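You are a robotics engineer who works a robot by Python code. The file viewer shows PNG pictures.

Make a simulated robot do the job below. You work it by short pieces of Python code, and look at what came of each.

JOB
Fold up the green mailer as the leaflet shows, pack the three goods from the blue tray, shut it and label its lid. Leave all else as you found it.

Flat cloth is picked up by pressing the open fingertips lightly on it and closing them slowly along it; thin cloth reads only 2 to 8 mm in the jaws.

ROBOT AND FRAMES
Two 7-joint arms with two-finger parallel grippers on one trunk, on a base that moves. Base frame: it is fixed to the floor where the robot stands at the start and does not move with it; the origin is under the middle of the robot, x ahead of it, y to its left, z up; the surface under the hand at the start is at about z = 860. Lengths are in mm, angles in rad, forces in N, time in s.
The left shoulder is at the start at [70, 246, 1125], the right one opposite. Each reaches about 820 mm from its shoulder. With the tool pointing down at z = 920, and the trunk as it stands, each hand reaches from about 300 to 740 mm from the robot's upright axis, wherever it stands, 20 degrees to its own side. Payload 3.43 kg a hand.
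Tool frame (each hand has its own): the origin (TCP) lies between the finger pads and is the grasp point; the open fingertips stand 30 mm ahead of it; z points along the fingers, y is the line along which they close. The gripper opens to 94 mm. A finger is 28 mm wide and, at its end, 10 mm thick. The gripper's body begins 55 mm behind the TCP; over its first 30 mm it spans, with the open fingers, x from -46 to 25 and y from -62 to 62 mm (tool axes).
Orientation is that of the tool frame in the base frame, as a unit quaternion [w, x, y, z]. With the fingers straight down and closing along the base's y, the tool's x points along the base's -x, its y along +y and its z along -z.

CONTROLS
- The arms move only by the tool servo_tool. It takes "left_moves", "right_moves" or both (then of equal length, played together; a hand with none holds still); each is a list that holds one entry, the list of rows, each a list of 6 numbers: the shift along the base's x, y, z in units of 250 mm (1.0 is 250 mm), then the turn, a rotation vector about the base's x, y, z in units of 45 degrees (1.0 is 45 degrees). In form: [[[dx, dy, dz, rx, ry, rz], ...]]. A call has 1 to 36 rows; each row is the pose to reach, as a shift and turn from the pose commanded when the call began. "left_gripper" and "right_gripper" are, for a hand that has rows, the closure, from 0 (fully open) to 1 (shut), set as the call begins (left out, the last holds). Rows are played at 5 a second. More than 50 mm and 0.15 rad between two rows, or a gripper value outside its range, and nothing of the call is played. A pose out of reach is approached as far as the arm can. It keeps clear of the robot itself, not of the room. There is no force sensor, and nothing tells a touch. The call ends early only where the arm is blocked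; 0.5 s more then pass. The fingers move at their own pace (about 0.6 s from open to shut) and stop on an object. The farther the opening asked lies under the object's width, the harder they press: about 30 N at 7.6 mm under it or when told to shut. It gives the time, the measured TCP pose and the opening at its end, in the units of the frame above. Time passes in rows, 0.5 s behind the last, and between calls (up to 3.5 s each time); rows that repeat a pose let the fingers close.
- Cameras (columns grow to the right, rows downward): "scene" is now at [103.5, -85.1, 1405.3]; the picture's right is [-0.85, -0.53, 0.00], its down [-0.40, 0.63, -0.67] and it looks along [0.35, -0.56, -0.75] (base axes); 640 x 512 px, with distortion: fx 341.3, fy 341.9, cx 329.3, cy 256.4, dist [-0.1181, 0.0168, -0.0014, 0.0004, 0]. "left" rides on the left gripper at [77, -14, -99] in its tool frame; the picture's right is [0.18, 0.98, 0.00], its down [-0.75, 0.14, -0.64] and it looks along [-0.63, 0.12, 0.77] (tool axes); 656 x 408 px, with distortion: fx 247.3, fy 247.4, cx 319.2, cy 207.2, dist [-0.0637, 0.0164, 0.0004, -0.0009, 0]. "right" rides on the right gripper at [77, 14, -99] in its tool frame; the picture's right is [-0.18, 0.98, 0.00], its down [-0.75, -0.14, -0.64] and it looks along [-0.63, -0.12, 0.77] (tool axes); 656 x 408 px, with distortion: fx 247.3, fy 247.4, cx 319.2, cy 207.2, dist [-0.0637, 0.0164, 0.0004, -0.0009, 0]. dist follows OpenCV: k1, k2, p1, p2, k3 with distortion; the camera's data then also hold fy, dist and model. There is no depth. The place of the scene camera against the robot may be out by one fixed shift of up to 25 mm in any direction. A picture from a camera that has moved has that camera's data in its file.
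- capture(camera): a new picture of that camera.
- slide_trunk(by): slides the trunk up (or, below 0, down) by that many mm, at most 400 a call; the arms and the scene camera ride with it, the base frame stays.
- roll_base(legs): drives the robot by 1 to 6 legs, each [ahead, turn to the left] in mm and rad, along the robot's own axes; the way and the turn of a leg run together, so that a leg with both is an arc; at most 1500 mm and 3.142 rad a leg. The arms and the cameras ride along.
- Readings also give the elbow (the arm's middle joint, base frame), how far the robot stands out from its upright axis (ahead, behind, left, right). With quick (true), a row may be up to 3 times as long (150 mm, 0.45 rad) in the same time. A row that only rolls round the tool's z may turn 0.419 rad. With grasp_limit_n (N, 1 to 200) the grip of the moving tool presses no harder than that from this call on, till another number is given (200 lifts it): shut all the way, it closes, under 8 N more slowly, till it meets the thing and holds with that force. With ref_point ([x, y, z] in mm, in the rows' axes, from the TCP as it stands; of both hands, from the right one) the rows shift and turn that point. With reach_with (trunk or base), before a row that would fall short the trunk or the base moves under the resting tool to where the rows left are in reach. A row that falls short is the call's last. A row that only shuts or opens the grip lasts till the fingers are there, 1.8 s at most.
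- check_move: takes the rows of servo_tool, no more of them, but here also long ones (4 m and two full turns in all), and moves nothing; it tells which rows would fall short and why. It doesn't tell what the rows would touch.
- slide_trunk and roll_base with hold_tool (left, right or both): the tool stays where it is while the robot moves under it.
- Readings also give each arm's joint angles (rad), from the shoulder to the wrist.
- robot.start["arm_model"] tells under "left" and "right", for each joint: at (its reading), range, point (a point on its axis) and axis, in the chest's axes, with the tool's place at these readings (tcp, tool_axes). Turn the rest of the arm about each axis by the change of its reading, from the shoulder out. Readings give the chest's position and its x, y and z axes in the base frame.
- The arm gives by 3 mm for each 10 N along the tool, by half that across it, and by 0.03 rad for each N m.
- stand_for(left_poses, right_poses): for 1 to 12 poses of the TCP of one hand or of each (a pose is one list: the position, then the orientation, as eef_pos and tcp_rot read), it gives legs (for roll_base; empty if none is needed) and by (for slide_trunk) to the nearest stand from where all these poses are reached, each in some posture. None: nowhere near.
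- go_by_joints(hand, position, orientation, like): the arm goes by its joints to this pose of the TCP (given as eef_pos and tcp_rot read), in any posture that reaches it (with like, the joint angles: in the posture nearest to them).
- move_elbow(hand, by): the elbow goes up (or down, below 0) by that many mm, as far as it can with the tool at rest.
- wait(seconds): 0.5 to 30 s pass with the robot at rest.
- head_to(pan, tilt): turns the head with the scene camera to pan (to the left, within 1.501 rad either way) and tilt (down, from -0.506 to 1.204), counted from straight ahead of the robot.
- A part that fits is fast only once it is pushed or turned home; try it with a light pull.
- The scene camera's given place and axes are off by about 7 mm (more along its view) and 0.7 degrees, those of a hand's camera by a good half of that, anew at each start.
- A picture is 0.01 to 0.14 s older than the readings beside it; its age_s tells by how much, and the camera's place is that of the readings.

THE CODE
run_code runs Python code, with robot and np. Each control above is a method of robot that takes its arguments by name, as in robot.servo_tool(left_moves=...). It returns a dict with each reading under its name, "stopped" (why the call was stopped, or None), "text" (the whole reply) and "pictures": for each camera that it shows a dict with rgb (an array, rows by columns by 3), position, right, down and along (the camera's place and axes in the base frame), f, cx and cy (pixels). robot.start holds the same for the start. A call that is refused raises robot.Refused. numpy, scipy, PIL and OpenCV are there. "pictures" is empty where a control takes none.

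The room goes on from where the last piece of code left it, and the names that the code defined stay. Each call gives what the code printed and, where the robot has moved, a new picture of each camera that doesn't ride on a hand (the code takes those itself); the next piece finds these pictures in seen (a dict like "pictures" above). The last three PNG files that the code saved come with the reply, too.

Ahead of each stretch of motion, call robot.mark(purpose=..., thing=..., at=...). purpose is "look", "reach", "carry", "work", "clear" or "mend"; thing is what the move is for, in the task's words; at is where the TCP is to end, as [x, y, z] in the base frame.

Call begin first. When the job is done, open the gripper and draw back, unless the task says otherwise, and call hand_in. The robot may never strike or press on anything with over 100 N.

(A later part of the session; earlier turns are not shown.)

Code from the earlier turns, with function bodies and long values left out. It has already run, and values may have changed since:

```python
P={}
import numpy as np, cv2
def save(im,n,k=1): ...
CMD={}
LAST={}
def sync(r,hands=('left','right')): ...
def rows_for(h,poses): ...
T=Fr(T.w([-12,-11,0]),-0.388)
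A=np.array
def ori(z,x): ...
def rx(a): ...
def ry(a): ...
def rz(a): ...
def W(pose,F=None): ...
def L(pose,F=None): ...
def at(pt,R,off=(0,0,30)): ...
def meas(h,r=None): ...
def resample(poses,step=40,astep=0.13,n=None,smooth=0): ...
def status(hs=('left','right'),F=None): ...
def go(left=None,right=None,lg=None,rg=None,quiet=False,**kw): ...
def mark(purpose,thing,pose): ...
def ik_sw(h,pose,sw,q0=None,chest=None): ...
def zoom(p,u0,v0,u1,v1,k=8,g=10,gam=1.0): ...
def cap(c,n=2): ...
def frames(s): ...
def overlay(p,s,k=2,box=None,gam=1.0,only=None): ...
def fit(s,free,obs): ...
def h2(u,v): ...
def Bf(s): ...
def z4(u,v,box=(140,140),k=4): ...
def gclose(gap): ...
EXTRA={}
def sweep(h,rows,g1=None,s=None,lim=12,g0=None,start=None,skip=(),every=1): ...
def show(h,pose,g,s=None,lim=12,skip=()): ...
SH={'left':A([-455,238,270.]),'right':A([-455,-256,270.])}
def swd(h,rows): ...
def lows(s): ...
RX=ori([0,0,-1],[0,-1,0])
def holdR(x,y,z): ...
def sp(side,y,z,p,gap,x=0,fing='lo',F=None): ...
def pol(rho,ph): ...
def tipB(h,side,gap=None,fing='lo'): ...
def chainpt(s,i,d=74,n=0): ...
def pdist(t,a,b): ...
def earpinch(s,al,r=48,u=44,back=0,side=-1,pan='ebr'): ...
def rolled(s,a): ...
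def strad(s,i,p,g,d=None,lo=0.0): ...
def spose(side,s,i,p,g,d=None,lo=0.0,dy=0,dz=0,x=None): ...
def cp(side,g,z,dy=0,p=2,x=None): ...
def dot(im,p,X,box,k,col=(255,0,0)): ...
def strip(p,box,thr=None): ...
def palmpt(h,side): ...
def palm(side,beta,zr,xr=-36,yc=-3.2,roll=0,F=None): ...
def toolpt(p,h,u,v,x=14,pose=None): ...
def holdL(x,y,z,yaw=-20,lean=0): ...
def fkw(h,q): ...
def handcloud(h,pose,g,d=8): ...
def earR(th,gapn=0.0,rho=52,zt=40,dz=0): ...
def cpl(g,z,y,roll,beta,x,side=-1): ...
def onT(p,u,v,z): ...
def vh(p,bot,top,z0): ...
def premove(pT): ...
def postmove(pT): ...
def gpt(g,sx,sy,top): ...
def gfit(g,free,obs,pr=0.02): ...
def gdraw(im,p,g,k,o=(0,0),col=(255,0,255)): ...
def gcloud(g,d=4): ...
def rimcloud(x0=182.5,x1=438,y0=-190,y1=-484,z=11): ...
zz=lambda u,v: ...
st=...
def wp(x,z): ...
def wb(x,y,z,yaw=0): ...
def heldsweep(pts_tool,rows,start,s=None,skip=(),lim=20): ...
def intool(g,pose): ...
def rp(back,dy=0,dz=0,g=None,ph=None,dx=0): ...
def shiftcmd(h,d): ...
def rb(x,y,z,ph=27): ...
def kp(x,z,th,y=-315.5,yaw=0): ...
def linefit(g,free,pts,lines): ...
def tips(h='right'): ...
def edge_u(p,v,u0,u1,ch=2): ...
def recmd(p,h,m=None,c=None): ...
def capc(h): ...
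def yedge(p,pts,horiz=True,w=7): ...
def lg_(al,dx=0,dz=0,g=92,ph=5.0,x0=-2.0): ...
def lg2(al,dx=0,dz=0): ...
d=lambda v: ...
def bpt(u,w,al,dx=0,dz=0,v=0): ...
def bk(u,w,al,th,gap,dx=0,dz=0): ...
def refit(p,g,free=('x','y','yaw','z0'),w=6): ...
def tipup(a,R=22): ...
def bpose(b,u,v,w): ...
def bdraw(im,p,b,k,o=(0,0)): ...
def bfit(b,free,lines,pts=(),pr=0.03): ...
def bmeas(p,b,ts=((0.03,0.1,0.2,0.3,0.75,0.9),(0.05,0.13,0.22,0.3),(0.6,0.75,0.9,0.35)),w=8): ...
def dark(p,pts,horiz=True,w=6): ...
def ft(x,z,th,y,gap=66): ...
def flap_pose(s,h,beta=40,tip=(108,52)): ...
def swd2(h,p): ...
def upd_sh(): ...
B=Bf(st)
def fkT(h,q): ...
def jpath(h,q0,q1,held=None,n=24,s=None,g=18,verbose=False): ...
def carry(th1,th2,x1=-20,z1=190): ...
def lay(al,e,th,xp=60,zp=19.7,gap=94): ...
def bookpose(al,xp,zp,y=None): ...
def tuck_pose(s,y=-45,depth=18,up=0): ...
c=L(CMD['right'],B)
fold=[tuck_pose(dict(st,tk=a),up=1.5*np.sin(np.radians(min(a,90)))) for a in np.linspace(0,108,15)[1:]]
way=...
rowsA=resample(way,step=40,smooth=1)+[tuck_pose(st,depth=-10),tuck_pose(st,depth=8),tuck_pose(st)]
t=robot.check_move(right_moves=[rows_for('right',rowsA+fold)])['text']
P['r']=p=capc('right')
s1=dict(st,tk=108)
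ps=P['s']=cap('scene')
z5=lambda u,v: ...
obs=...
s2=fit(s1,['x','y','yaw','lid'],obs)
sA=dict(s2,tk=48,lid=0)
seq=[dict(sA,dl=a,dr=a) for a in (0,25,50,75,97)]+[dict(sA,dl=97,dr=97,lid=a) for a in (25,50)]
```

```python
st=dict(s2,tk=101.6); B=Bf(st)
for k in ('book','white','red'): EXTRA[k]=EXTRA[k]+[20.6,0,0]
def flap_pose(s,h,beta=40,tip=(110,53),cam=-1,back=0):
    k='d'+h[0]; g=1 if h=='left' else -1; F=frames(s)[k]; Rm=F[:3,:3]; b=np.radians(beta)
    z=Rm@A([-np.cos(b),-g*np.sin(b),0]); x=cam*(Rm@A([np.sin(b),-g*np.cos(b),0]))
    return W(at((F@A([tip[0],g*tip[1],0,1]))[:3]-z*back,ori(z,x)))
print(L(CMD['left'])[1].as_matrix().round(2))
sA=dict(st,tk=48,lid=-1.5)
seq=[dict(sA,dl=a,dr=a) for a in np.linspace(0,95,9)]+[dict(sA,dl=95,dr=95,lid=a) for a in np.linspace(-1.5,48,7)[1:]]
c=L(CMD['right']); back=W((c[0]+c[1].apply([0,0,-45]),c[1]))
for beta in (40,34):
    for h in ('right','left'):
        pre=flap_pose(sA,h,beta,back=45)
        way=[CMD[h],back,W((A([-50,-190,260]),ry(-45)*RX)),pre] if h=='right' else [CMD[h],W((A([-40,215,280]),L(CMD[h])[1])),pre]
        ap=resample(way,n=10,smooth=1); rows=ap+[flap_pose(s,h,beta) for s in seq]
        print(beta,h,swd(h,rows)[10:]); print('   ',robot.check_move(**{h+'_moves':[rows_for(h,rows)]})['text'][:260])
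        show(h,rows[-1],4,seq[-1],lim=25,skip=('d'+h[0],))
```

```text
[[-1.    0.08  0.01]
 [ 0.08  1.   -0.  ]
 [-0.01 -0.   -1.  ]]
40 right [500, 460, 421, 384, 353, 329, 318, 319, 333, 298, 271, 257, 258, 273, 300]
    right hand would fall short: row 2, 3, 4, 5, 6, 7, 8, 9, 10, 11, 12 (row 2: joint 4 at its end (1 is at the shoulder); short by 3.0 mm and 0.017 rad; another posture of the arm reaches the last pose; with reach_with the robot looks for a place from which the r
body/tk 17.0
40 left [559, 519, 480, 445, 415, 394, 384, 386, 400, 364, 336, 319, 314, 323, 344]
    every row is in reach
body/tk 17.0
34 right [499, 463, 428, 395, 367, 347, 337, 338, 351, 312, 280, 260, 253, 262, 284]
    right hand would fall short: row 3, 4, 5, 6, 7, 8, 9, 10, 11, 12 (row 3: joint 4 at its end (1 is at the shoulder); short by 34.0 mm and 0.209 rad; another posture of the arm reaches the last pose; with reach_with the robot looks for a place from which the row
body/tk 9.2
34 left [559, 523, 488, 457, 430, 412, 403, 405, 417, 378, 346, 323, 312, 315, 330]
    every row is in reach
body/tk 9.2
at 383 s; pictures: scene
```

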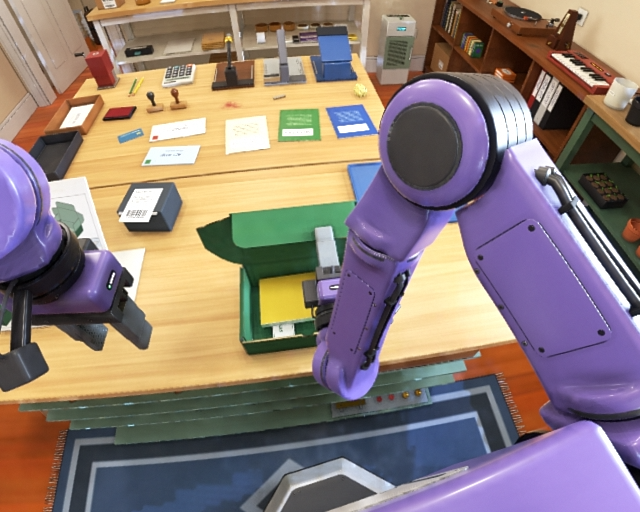

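```python
c=L(CMD['right']); rows=[W((c[0]+c[1].apply([0,0,-d])+[0,0,u],c[1])) for d,u in ((4,2),(18,5),(32,8))]
t=robot.check_move(right_moves=[rows_for('right',rows)])['text']; print(t)
mark('clear','front tuck of the lid',rows[-1])
if 'every row' in t and go(right=rows,rg=gclose(46)):
    mark('reach','side flaps of the lid',flap_pose(sA,'right'))
    r=robot.roll_base(legs=[[-15,-0.136]]); print(r['stopped'],r['robot x, y, heading']); sync(r); upd_sh(); status()
ps=P['s']=cap('scene'); save(overlay(ps,sA,4,(120,140,380,380)),'a.png')
```

```text
every row is in reach
t 384.9 chest [-495.    -8.9  380.2]
left tcp [-171.3  203.4  319. ] err [ 0.7 -1.  -1.1] aerr [ 0.1  0.1 -0.1] z [ 0. -0. -1.] gap 44.1 q [ 2.89  0.73  0.67  2.28 -0.35 -1.48  1.19] elb [-406.  434.  589.]
right tcp [-41.9 -54.4 214.4] err [-0.6 -0.2 -1.5] aerr [-0.   0.  -0.1] z [0.98 0.   0.2 ] gap 46.0 q [ 2.14 -0.34  0.47  2.26 -1.33 -2.73  2.64] elb [-169. -105.  496.]
None [-111.9, -418.5, -0.398]
{'left': array([-440.,  235.,  375.]), 'right': array([-443., -257.,  374.])} axis [-511.  -11.  380.]
left tcp [-160.9  154.5  321.5] err [0. 0. 0.] aerr [0. 0. 0.] z [ 0.01 -0.   -1.  ] gap 44.1 q [ 2.89  0.73  0.67  2.28 -0.35 -1.48  1.19] elb [-356.  416.  587.]
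right tcp [ -68.6 -119.   215.7] err [0. 0. 0.] aerr [0. 0. 0.] z [ 0.97 -0.13  0.21] gap 46.0 q [ 2.14 -0.34  0.47  2.26 -1.32 -2.73  2.65] elb [-203. -148.  497.]
at 386 s; pictures: scene, a.png
```

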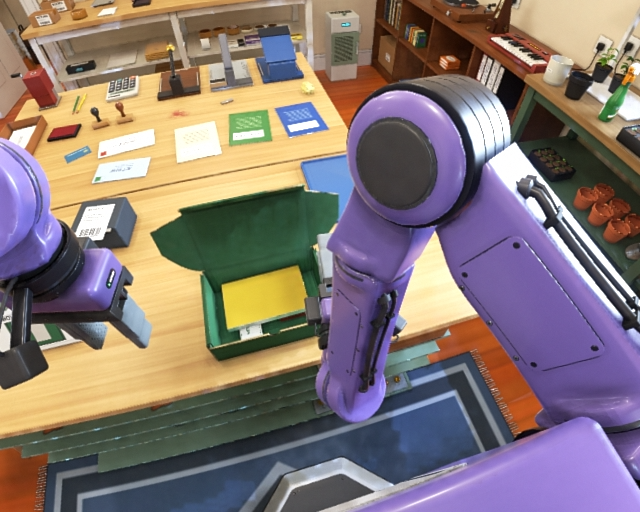

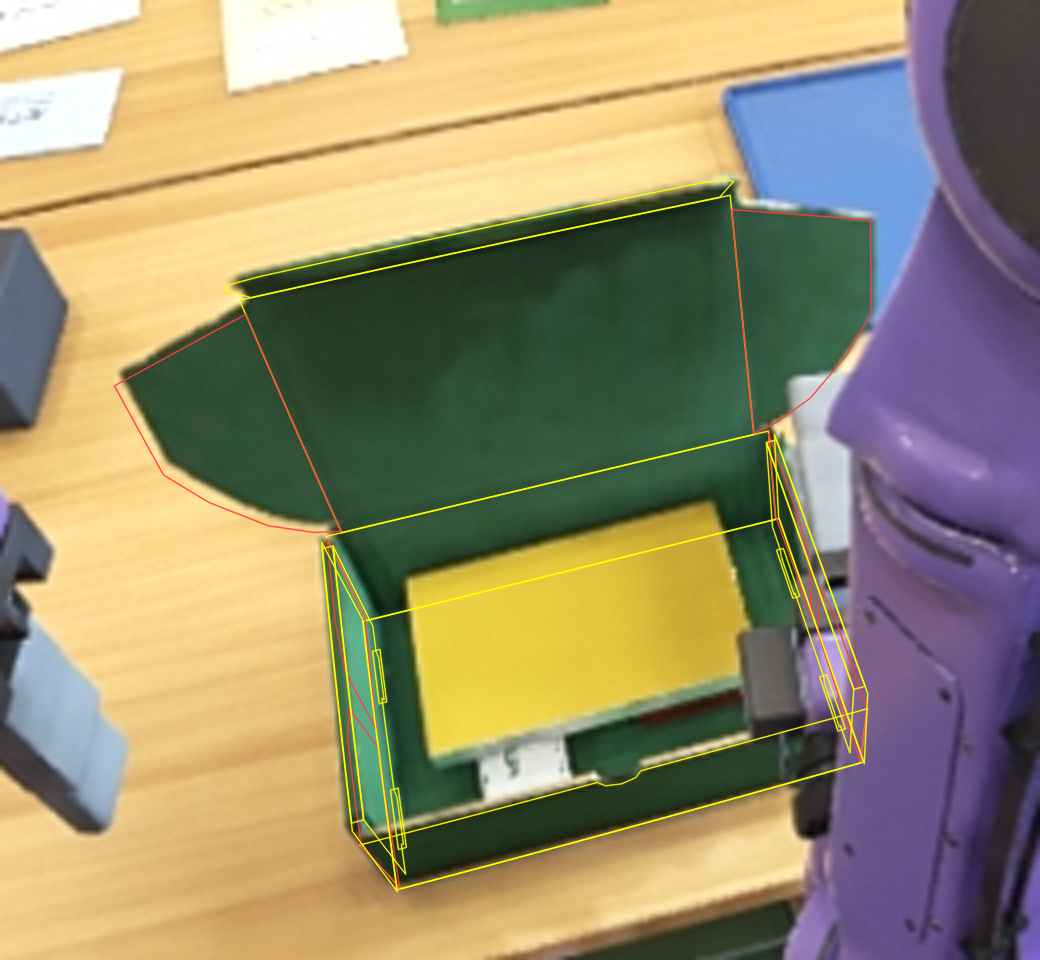

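```python
st=dict(sA,x=-12,lid=-2); B=Bf(st); sA=dict(st)
AF=95; LE=48
def flapseq(s0,n1=8,n2=6,af=AF,le=LE,b1=87):
    return [dict(s0,dl=a,dr=a) for a in np.linspace(0,af,n1+1)]+[dict(s0,dl=af,dr=af,lid=s0['lid']+(le-s0['lid'])*t,b=s0['b']+(b1-s0['b'])*t) for t in np.linspace(0,1,n2+1)[1:]]
seq=flapseq(sA)
preR=flap_pose(sA,'right',back=45); preL=flap_pose(sA,'left',back=45)
wayR=[CMD['right'],W((A([-35,-165,235]),ry(-50)*RX)),W((A([30,-225,255]),rx(25)*ry(-15)*RX)),preR]
wayL=[CMD['left'],W((A([-30,205,290]),rx(-15)*rz(-40)*L(CMD['left'])[1])),preL]
apR=resample(wayR,n=16,smooth=1); apL=resample(wayL,n=16,smooth=1)
print(swd('right',apR)); print(swd('left',apL))
sweep('right',apR,lim=25); sweep('left',apL,lim=25)
rR=apR+[flap_pose(s,'right') for s in seq]; rL=apL+[flap_pose(s,'left') for s in seq]
print(swd('right',rR)[16:],swd('left',rL)[16:])
print(robot.check_move(right_moves=[rows_for('right',rR)])['text'])
print(robot.check_move(left_moves=[rows_for('left',rL)])['text'])
print(robot.check_move(right_moves=[rows_for('right',rR)],left_moves=[rows_for('left',rL)])['text'])
print(L(preL)[1].as_matrix().round(2))
```

```text
[298, 281, 268, 261, 260, 266, 279, 297, 320, 347, 377, 411, 445, 482, 521, 559]
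[327, 337, 347, 359, 373, 387, 400, 415, 430, 447, 462, 478, 495, 513, 532, 552]
right 16 rows: clear
left 16 rows: clear
[551, 511, 472, 436, 405, 383, 372, 373, 387, 349, 319, 302, 299, 311, 335] [545, 505, 466, 430, 399, 377, 367, 368, 382, 344, 315, 298, 296, 308, 333]
right hand would fall short: row 25 (row 25: the arm would meet the robot's body; short by 11.0 mm and 0.175 rad; another posture of the arm reaches the last pose; with reach_with the robot looks for a place from which the rows are in reach)
every row is in reach
right hand would fall short: row 25 (row 25: the arm would meet the robot's body; short by 11.0 mm and 0.175 rad; another posture of the arm reaches the last pose; with reach_with the robot looks for a place from which the rows are in reach)
[[-0.08  0.99 -0.08]
 [ 0.77  0.01 -0.64]
 [-0.64 -0.11 -0.76]]
at 386 s; pictures: scene
```

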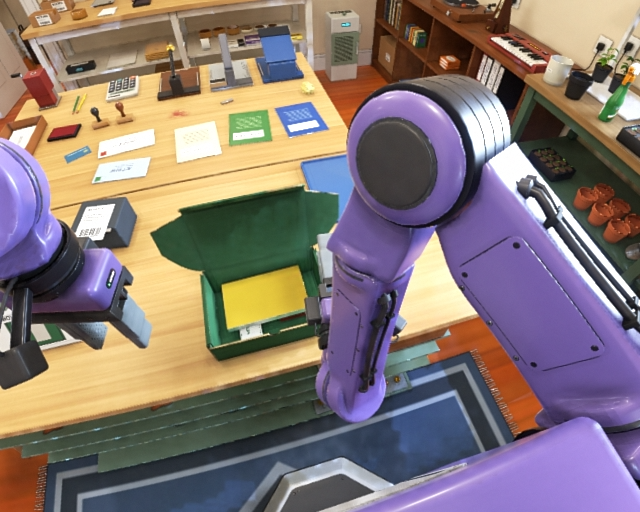

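```python
q0=A(LAST['right_joint angles'])
for bk_ in (45,70):
  for sw in (35,20):
    tg=flap_pose(sA,'right',back=bk_); q1,e,e2,el=ik_sw('right',tg,sw,q0=[2.27,0.81,0.46,1.52,0.11,-1.17,-1.2]); print(bk_,sw,q1.round(2),round(e,1),el.round()); jpath('right',q0,q1,None,n=30,g=46,verbose=(sw==35 and bk_==45 and False))
tg=preR; q1,*_=ik_sw('right',tg,30,q0=[2.27,0.81,0.46,1.52,0.11,-1.17,-1.2]); jpath('right',q0,q1,None,n=11,g=46,verbose=True)
for sw in (45,30,15,0):
    q=q1; print('sw',sw)
    for s in seq[::2]:
        q,e,e2,el=ik_sw('right',flap_pose(s,'right'),sw,q0=q); print('   ',q.round(2),round(e,1),round(e2,2),el.round())
```

```text
45 35 [ 2.01  0.62  0.8   1.13  0.16 -1.51 -1.02] 0.0 [-210. -410.  461.]
dev 114 held zmin 1000000000 wrist/tk -20[0.59], body/dr -1[0.79], f-/dr 0[0.93], body/tk 21[0.69], wrist/lid 25[0.66], wrist/dr 26[0.66]
45 20 [ 1.85  0.71  1.11  1.13 -0.08 -1.58 -0.87] 0.0 [-212. -427.  428.]
dev 88 held zmin 1000000000 wrist/tk -19[0.62], body/dr -5[0.79], body/tk -4[0.69], f-/dr -4[0.93], body/lid 20[0.72], wrist/lid 28[0.66]
70 35 [ 2.03  0.63  0.8   1.09  0.19 -1.59 -0.99] 0.0 [-214. -412.  465.]
dev 109 held zmin 1000000000 wrist/tk -19[0.59], body/dr 4[0.76], f-/dr 9[0.93], body/tk 22[0.66], wrist/lid 29[0.62], wrist/dr 31[0.62]
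70 20 [ 1.88  0.71  1.11  1.09 -0.04 -1.66 -0.85] 0.0 [-215. -428.  434.]
dev 82 held zmin 1000000000 wrist/tk -17[0.62], body/tk -5[0.66], body/dr -2[0.76], f-/dr 7[0.90], body/lid 24[0.66], wrist/lid 33[0.62]
0.0 [ -69. -119.  209.] [ 0.97 -0.13  0.21] [-0.13 -0.99  0.  ] [-202. -150.  497.]
0.1 [ -48. -157.  209.] [ 0.88 -0.45  0.15] [-0.47 -0.87  0.16] [-192. -176.  498.]
0.2 [ -39. -192.  201.] [ 0.7  -0.71  0.03] [-0.67 -0.65  0.34] [-185. -203.  498.]
0.3 [ -40. -218.  188.] [ 0.46 -0.87 -0.15] [-0.7  -0.47  0.54] [-180. -230.  496.]
0.4 [ -45. -231.  172.] [ 0.19 -0.91 -0.36] [-0.59 -0.4   0.7 ] [-177. -258.  492.]
0.5 [ -49. -231.  158.] [-0.07 -0.82 -0.57] [-0.43 -0.49  0.76] [-176. -286.  488.]
0.6 [ -44. -220.  152.] [-0.27 -0.6  -0.75] [-0.29 -0.69  0.66] [-178. -313.  482.]
0.7 [ -28. -205.  156.] [-0.39 -0.3  -0.87] [-0.23 -0.89  0.4 ] [-183. -340.  475.]
0.8 [   2. -194.  173.] [-0.4   0.05 -0.92] [-0.21 -0.98  0.04] [-190. -367.  467.]
0.9 [  44. -196.  202.] [-0.29  0.38 -0.88] [-0.17 -0.92 -0.34] [-199. -392.  459.]
1.0 [  93. -219.  243.] [-0.09  0.64 -0.76] [-0.07 -0.77 -0.64] [-211. -416.  450.]
dev 105 held zmin 1000000000 wrist/tk -20[0.60], body/dr -3[0.80], f-/dr 6[0.90], body/tk 13[0.70], wrist/lid 29[0.70], body/lid 29[0.70]
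sw 45
    [ 2.04  0.52  0.63  1.18  0.28 -1.36 -1.17] 0.0 0.0 [-200. -387.  470.]
    [ 2.29  0.64  0.5   1.63  0.01 -0.81 -0.91] 0.0 0.0 [-245. -419.  514.]
    [ 2.44  0.65  0.48  1.93 -0.7  -0.44 -0.05] 0.0 0.0 [-269. -422.  540.]
    [ 2.43  0.57  0.61  2.07 -1.5  -0.63  1.28] 0.0 0.0 [-261. -400.  551.]
    [ 2.33  0.4   0.79  2.01 -1.45 -1.07  1.94] 0.0 0.0 [-229. -353.  547.]
    [ 2.2   0.45  0.81  2.27 -1.95 -1.39  2.54] 0.0 0.0 [-214. -367.  517.]
    [ 1.85  0.47  0.83  2.35 -2.25 -1.97  2.94] 0.0 0.0 [-180. -370.  430.]
    [ 1.34  0.55  0.92  2.21 -2.7  -2.34  2.99] 1.2 0.17 [-196. -391.  298.]
sw 30
    [ 1.91  0.63  0.91  1.18  0.02 -1.4  -1.01] 0.0 0.0 [-203. -410.  439.]
    [ 2.13  0.8   0.78  1.63 -0.35 -0.89 -0.64] 0.0 0.0 [-249. -451.  471.]
    [ 2.26  0.84  0.73  1.93 -1.03 -0.64  0.25] 0.0 0.0 [-269. -460.  491.]
    [ 2.24  0.75  0.84  2.07 -1.55 -0.88  1.3 ] 0.0 0.0 [-253. -439.  499.]
    [ 2.12  0.55  1.01  2.01 -1.5  -1.31  1.97] 0.0 0.0 [-214. -388.  497.]
    [ 1.97  0.61  1.01  2.27 -1.97 -1.58  2.44] 0.0 0.0 [-205. -404.  458.]
    [ 1.62  0.62  1.02  2.35 -2.37 -2.02  2.75] 0.0 0.0 [-193. -407.  370.]
    [ 1.25  0.6   1.    2.21 -2.81 -2.29  2.89] 0.0 0.0 [-208. -402.  280.]
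sw 15
    [ 1.73  0.7   1.23  1.18 -0.22 -1.49 -0.85] 0.0 0.0 [-206. -425.  403.]
    [ 1.88  0.92  1.13  1.63 -0.62 -1.03 -0.42] 0.0 0.0 [-252. -472.  422.]
    [ 1.97  0.98  1.09  1.93 -1.2  -0.87  0.39] 0.0 0.0 [-269. -484.  433.]
    [ 1.94  0.88  1.16  2.07 -1.59 -1.12  1.3 ] 0.0 0.0 [-248. -464.  438.]
    [ 1.87  0.65  1.27  2.01 -1.55 -1.55  1.98] 0.0 0.0 [-204. -411.  438.]
    [ 1.68  0.71  1.27  2.27 -2.   -1.76  2.34] 0.0 0.0 [-207. -427.  392.]
    [ 1.32  0.73  1.27  2.35 -2.51 -2.03  2.53] 0.0 0.0 [-218. -430.  308.]
    [ 1.2   0.62  1.05  2.21 -2.85 -2.27  2.84] 1.5 0.22 [-215. -406.  271.]
sw 0
    [ 1.53  0.73  1.57  1.18 -0.42 -1.61 -0.7 ] 0.0 0.0 [-208. -430.  365.]
    [ 1.54  0.96  1.57  1.63 -0.82 -1.22 -0.25] 0.0 0.0 [-254. -479.  369.]
    [ 1.56  1.03  1.57  1.93 -1.31 -1.11  0.48] 0.0 0.0 [-270. -492.  372.]
    [ 1.57  0.93  1.57  2.07 -1.62 -1.36  1.29] 0.0 0.0 [-246. -472.  374.]
    [ 1.57  0.68  1.57  2.01 -1.59 -1.79  1.98] 0.0 0.0 [-200. -418.  374.]
    [ 1.35  0.75  1.57  2.27 -2.06 -1.91  2.22] 0.0 0.0 [-217. -435.  324.]
    [ 0.98  0.77  1.57  2.35 -2.69 -1.99  2.29] 0.0 0.0 [-253. -438.  246.]
    [ 1.19  0.62  1.06  2.21 -2.85 -2.27  2.83] 3.1 0.46 [-216. -406.  268.]
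at 386 s; pictures: none, as the robot has not moved
```

```python
mark('reach','side flaps of the lid',flap_pose(sA,'right'))
r=robot.move_elbow(hand='right',by=-110); LAST.update(r); print(r['stopped']); status()
dz=np.mean([L(meas(h))[0][2]-L(CMD[h])[0][2] for h in ('left','right')]); print('dz',dz)
```

```text
None
left tcp [-159.5  157.2  323.5] err [1.4 2.7 2. ] aerr [-0.1  0.1 -0. ] z [ 0.   -0.01 -1.  ] gap 44.1 q [ 2.9   0.73  0.67  2.28 -0.33 -1.49  1.19] elb [-358.  416.  590.]
right tcp [ -68.8 -117.5  220. ] err [-0.2  1.5  4.3] aerr [-0.1  0.  -0.1] z [ 0.97 -0.13  0.2 ] gap 46.0 q [ 2.12 -0.26  0.49  2.27 -1.29 -2.85  2.68] elb [-190. -169.  497.]
dz 3.1499999999999773
at 387 s; pictures: scene
```

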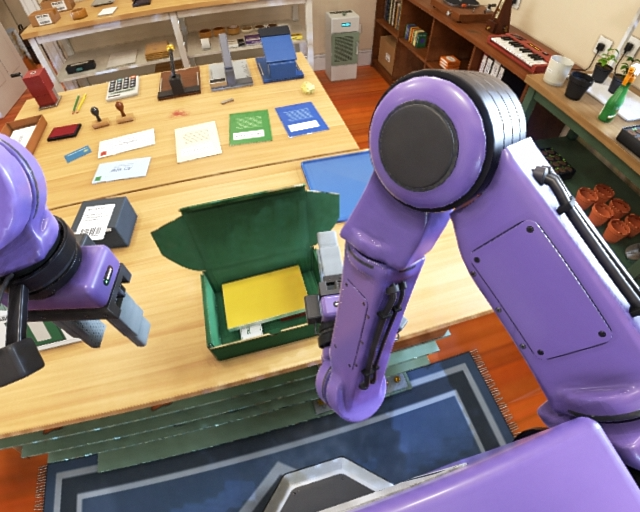

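```python
shiftcmd('left',[1.0,1.8,2.6]); shiftcmd('right',[0,1.5,4.3])
mid=W((A([-28,-140,228]),ry(-42)*RX))
rows=resample([CMD['right'],mid],step=40); print(swd('right',rows)); sweep('right',rows,lim=30)
t=robot.check_move(right_moves=[rows_for('right',rows)])['text']; print(t)
if 'every row' in t:
    go(right=rows)
    el=T.l(LAST['right_elbow']); q=L(CMD['right']); w=q[0]+q[1].apply([0,0,-190])-SH['right']; e=el-SH['right']; side=(w[0]*e[1]-w[1]*e[0])/np.hypot(*w[:2]); print('elbow side',side)
    if side<-25:
        r=robot.move_elbow(hand='right',by=float(480-el[2])); LAST.update(r); status()
```

```text
[301, 289, 279, 273, 272, 275, 283, 295, 310]
right 9 rows: clear
every row is in reach
t 389.8 chest [-509.    -9.6  379.6]
left tcp [-159.   157.1  323.9] err [ 0.9  0.8 -0.2] aerr [-0.1  0.1 -0. ] z [ 0.   -0.01 -1.  ] gap 44.1 q [ 2.9   0.73  0.68  2.27 -0.32 -1.5   1.19] elb [-358.  416.  588.]
right tcp [ -27.2 -140.8  227.4] err [ 0.8 -0.8 -0.6] aerr [-0.2  0.2  0.2] z [ 0.67 -0.   -0.75] gap 46.0 q [ 2.52  0.48  0.64  2.31 -1.79 -0.98  0.6 ] elb [-267. -377.  574.]
elbow side -176.7778961285305
left tcp [-159.   156.9  323.9] err [ 0.8  0.6 -0.2] aerr [ 0.  -0.1 -0.1] z [ 0.01 -0.   -1.  ] gap 44.1 q [ 2.9   0.73  0.67  2.28 -0.33 -1.49  1.19] elb [-360.  414.  589.]
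right tcp [ -27.2 -141.2  227.2] err [ 0.8 -1.2 -0.8] aerr [-0.2  0.4  0.2] z [ 0.66 -0.   -0.75] gap 46.0 q [ 2.14  0.77  0.99  2.31 -1.78 -1.37  0.51] elb [-245. -440.  482.]
at 391 s; pictures: scene
```

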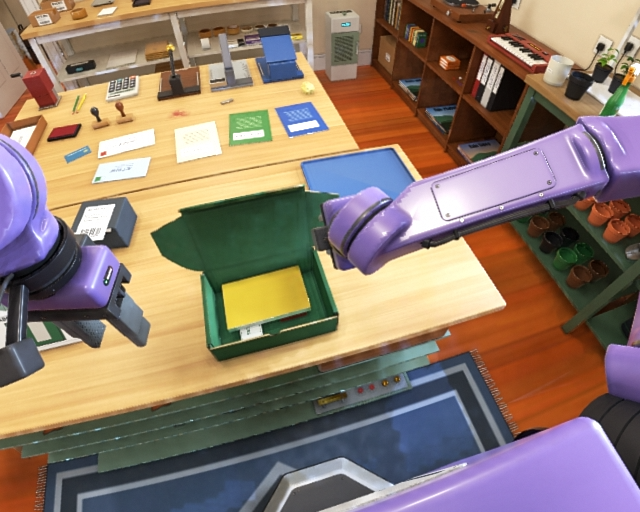

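```python
seq=flapseq(sA,le=46)
wayR=[CMD['right'],W((A([30,-222,252]),rx(22)*ry(-15)*RX)),preR]
wayL=[CMD['left'],W((A([-30,205,290]),rx(-15)*rz(-40)*L(CMD['left'])[1])),preL]
nR=len(resample(wayR,smooth=1)); nL=len(resample(wayL,smooth=1)); n=max(nR,nL); print(nR,nL)
apR=resample(wayR,n=n,smooth=1); apL=resample(wayL,n=n,smooth=1)
sweep('right',apR,lim=25); sweep('left',apL,lim=25)
rR=apR+[flap_pose(s,'right') for s in seq]; rL=apL+[flap_pose(s,'left') for s in seq]
t=robot.check_move(right_moves=[rows_for('right',rR)],left_moves=[rows_for('left',rL)])['text']; print(t)
if 'every row' in t:
    mark('reach','side flaps of the lid',flap_pose(sA,'right'))
    go(left=apL,right=apR,lg=gclose(44),rg=gclose(44))
    P['r']=pr=capc('right'); P['l']=pl=capc('left'); save(overlay(pr,sA,2),'b.png'); save(overlay(pl,sA,2),'c.png')
```

```text
9 12
right 12 rows: clear
left 12 rows: clear
every row is in reach
t 394.0 chest [-509.6   -9.8  381.2]
left tcp [ 92.2 202.5 243.7] err [1.9 1.2 1. ] aerr [-0.1  0.1 -0.2] z [-0.09 -0.64 -0.76] gap 44.1 q [ 1.8   0.76  1.19  1.17 -0.15 -1.58 -0.83] elb [-212.  410.  416.]
right tcp [  93.7 -219.6  243.1] err [ 0.8 -0.5  0.4] aerr [ 0.2 -0.1  0.1] z [-0.09  0.65 -0.76] gap 44.1 q [ 1.76  0.74  1.25  1.13 -0.17 -1.61 -0.82] elb [-211. -432.  410.]
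at 394 s; pictures: scene, b.png, c.png
```

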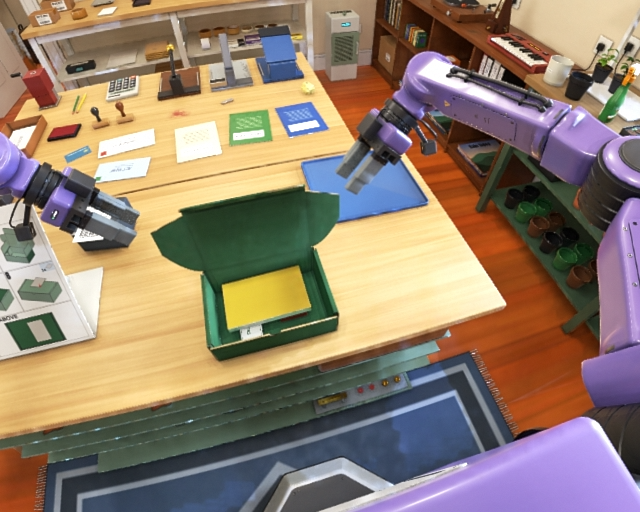

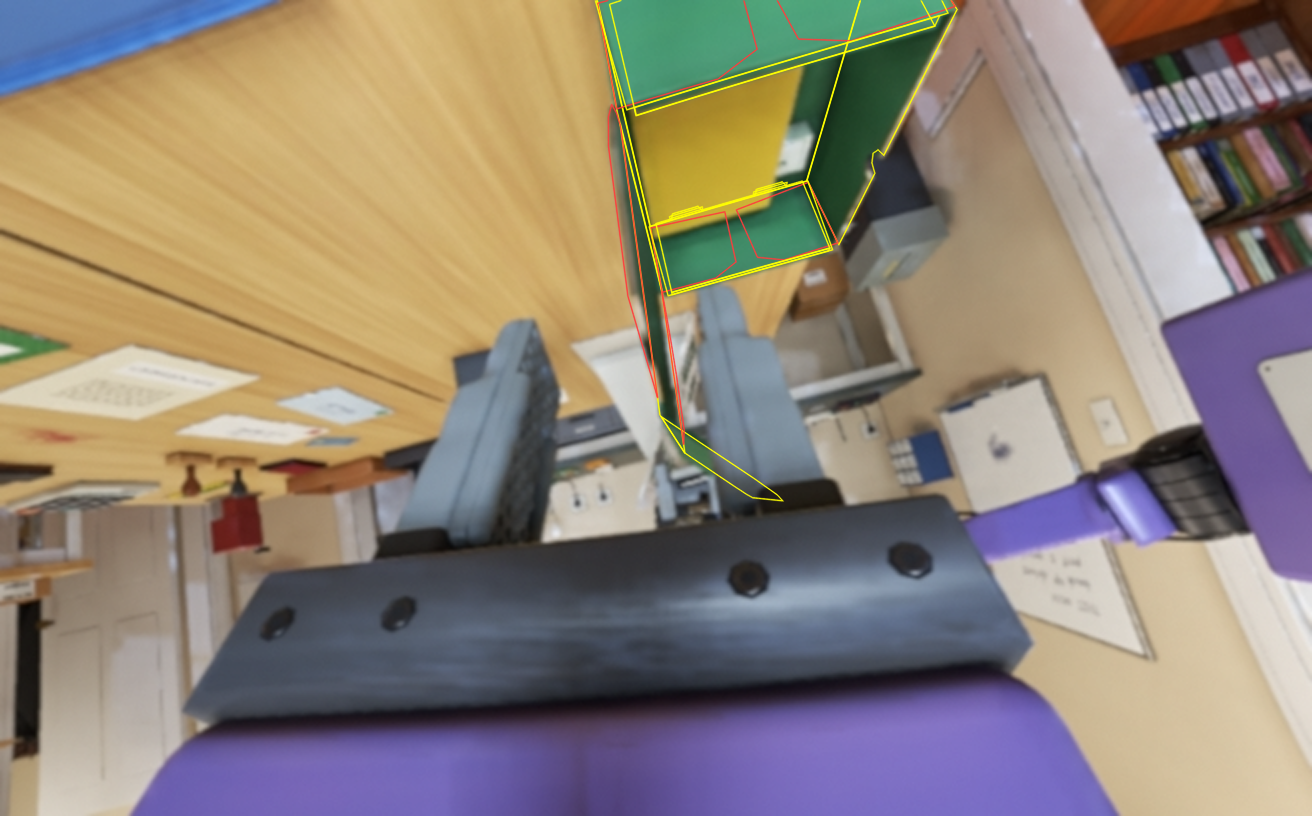

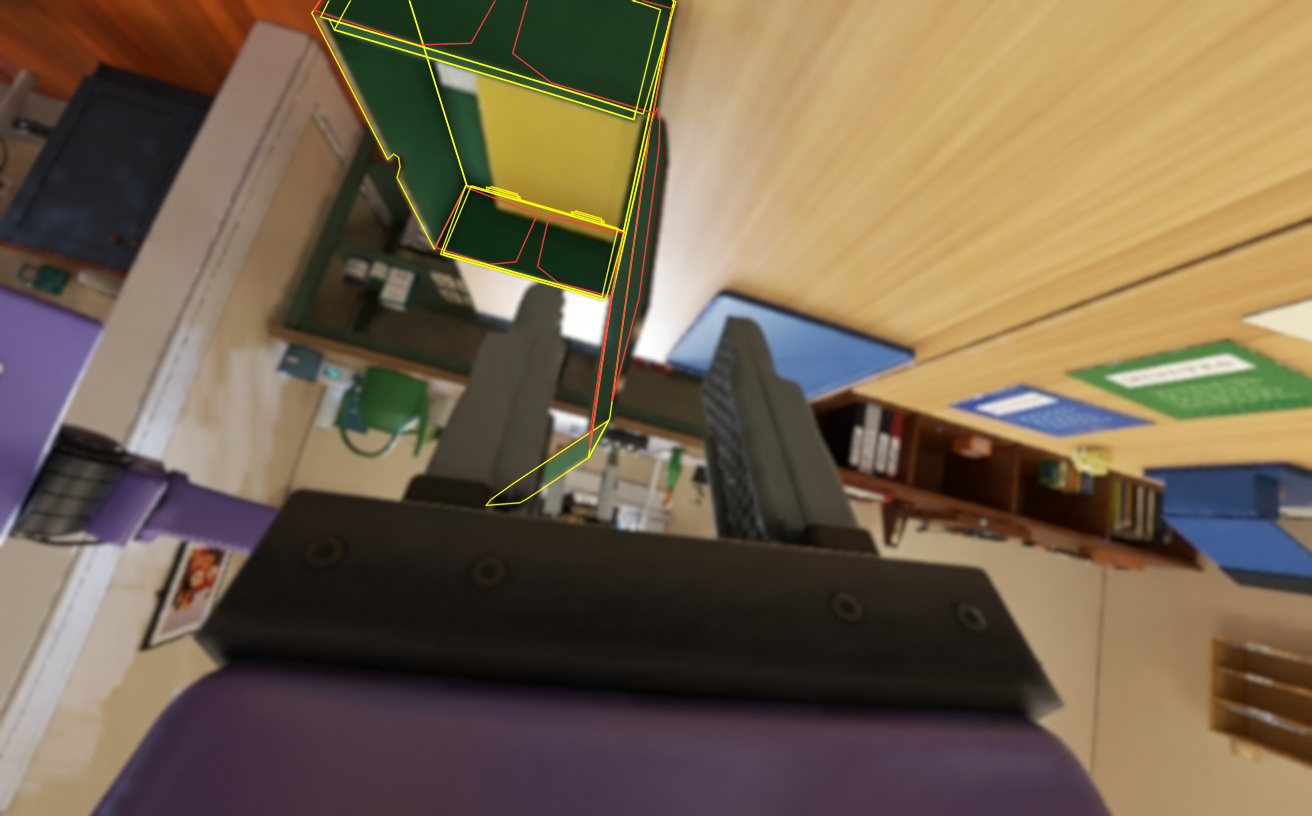

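```python
a=np.hstack([overlay(pr,sA,6,(280,20,370,240),gam=0.7),overlay(pl,sA,6,(270,20,360,240),gam=0.6)]); save(a,'a.png')
b=np.hstack([zoom(pr,280,20,370,240,6,10,0.7),zoom(pl,270,20,360,240,6,10,0.6)]); save(b,'b.png')
ps=P['s']=cap('scene'); save(overlay(ps,sA,5,(140,170,360,370)),'c.png')
```

```text
at 394 s; pictures: a.png, b.png, c.png
```

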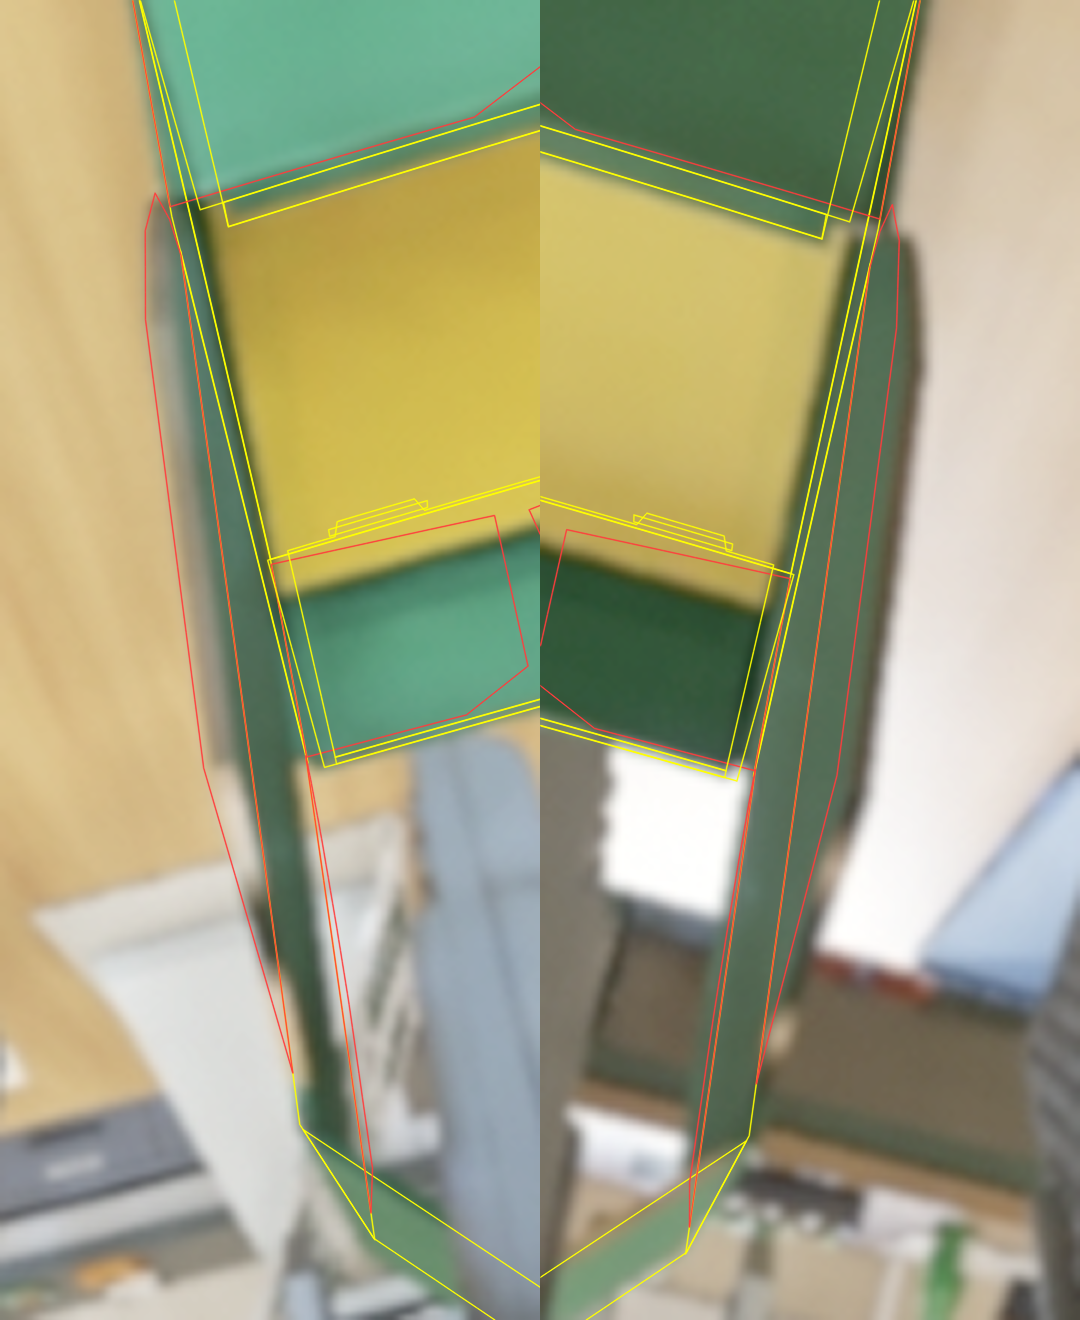

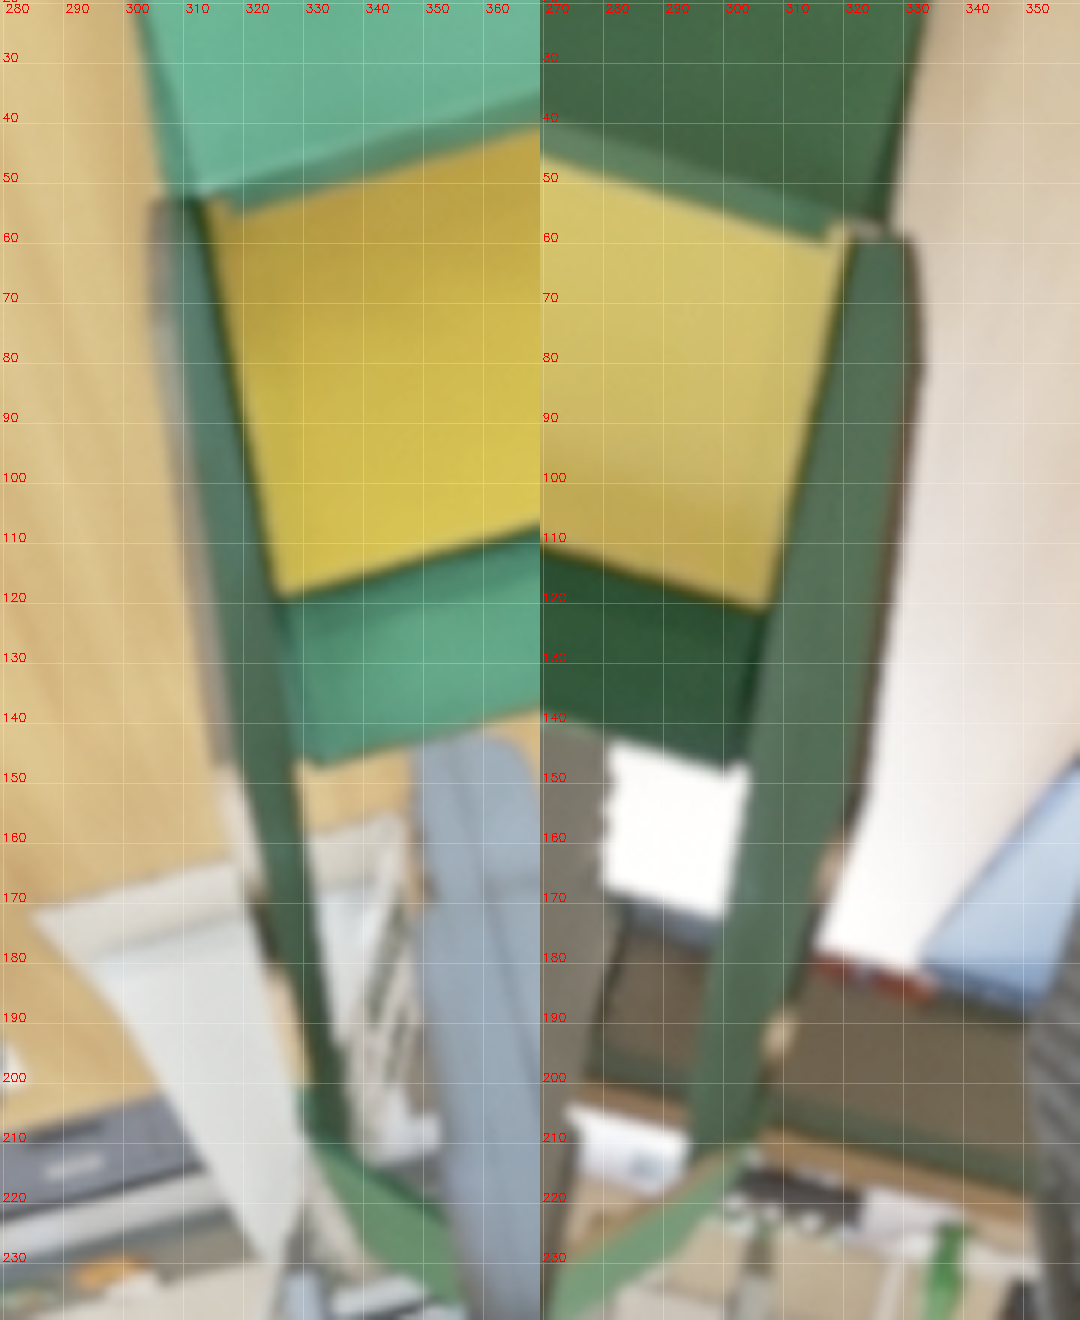

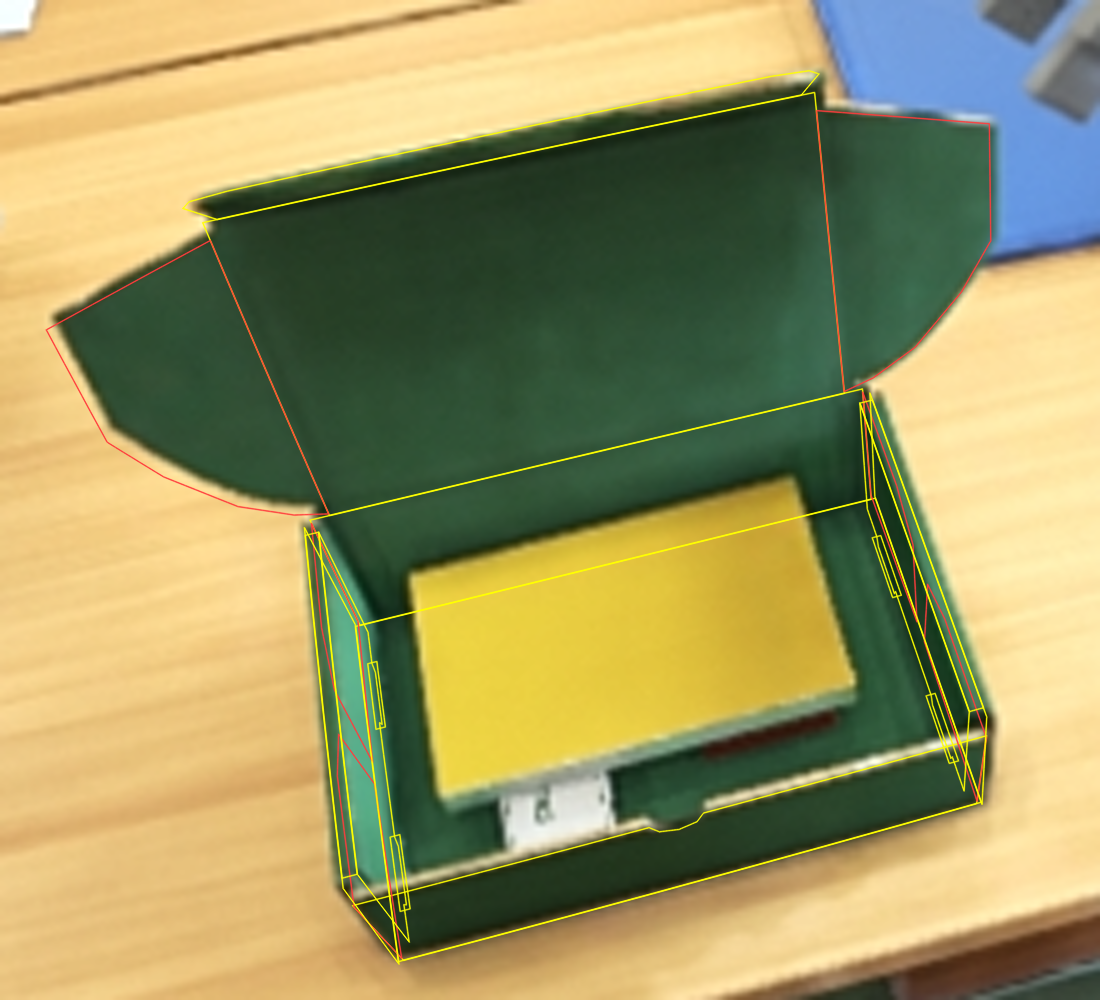

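```python
sA=dict(sA,x=-11.3,yaw=0.1); st=dict(sA); seq=flapseq(sA,n1=10,n2=7,le=46)
inn={h:[flap_pose(sA,h,back=b) for b in (26,9,0)] for h in ('left','right')}
fl={h:[flap_pose(s,h) for s in seq[1:]] for h in ('left','right')}
t=robot.check_move(right_moves=[rows_for('right',inn['right']+fl['right'])],left_moves=[rows_for('left',inn['left']+fl['left'])])['text']; print(t)
for s in seq[8::3]:
    for h in ('left','right'): show(h,flap_pose(s,h),3,s,lim=18,skip=('d'+h[0],))
if 'every row' in t:
    go(left=inn['left'],right=inn['right'],lg=gclose(24),rg=gclose(24),quiet=True)
    go(left=[CMD['left']],right=[CMD['right']],lg=1.0,rg=1.0,grasp_limit_n=22)
    if all(0.8<LAST[h+'_finger_gap']<9 for h in ('left','right')):
        mark('work','side flaps of the lid',fl['right'][-1])
        go(left=fl['left'],right=fl['right']); st=dict(seq[-1])
    P['r']=pr=capc('right'); P['l']=pl=capc('left'); save(np.vstack([overlay(pr,st,2,gam=0.7),overlay(pl,st,2,gam=0.6)]),'b.png')
    ps=P['s']=cap('scene'); save(overlay(ps,st,5,(140,170,360,370)),'c.png')
```

```text
every row is in reach
clear
clear
body/tk 17.0
body/tk 17.0
body/tk 17.0
body/tk 17.0
body/tk 17.0
body/tk 17.0
t 397.6 chest [-509.3   -9.8  381.2]
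left tcp [ 87.2 173.8 205.5] err [-0.9  1.8 -2.9] aerr [-0.2  0.   0.2] z [-0.08 -0.65 -0.76] gap 2.3 q [ 1.75  0.74  1.18  1.22 -0.21 -1.44 -0.88] elb [-207.  409.  408.]
right tcp [  88.4 -193.2  208.3] err [-0.3 -2.6 -0.1] aerr [ 0.3 -0.2  0.3] z [-0.09  0.65 -0.76] gap 2.0 q [ 1.72  0.72  1.23  1.19 -0.23 -1.48 -0.87] elb [-208. -427.  399.]
Traceback (most recent call last):
  File "code266", line 12, in <module>
    go(left=fl['left'],right=fl['right']); st=dict(seq[-1])
    ~~^^^^^^^^^^^^^^^^^^^^^^^^^^^^^^^^^^^
  File "code9", line 64, in go
    r=robot.servo_tool(**a); LAST.update(r); LAST['_text']=r['text']
Refused: row 1 steps farther than a row can; nothing moved
at 398 s; pictures: scene
```

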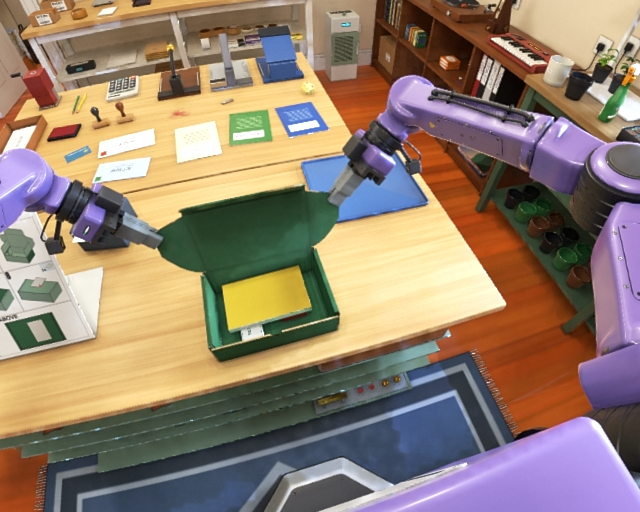

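```python
seq=flapseq(sA,n1=12,n2=7,af=96,le=46)
fl={h:[flap_pose(s,h) for s in seq[1:]] for h in ('left','right')}
t=robot.check_move(right_moves=[rows_for('right',fl['right'])],left_moves=[rows_for('left',fl['left'])])['text']; print(t)
if 'every row' in t:
    mark('work','side flaps of the lid',fl['right'][-1])
    go(left=fl['left'],right=fl['right']); st=dict(seq[-1])
    P['r']=pr=capc('right'); P['l']=pl=capc('left'); save(np.vstack([overlay(pr,st,2,gam=0.7),overlay(pl,st,2,gam=0.6)]),'b.png')
    ps=P['s']=cap('scene'); save(overlay(ps,st,5,(140,170,360,370)),'c.png')
```

```text
every row is in reach
t 402.1 chest [-509.9   -8.8  382.4]
left tcp [-72.2  92.3 120.1] err [-0.4  0.5 -4.5] aerr [ 0.1  0.  -0.2] z [ 0.99  0.07 -0.12] gap 2.3 q [ 1.31  0.56  0.95  2.21 -2.66 -2.36  3.01] elb [-193.  369.  292.]
right tcp [ -71.3 -112.9  124.8] err [ 0.2 -1.8  0.2] aerr [-0.4 -0.2  0.4] z [ 0.99 -0.06 -0.12] gap 2.0 q [ 1.35  0.55  0.93  2.22 -2.66 -2.34  3.  ] elb [-192. -390.  299.]
at 402 s; pictures: scene, b.png, c.png
```

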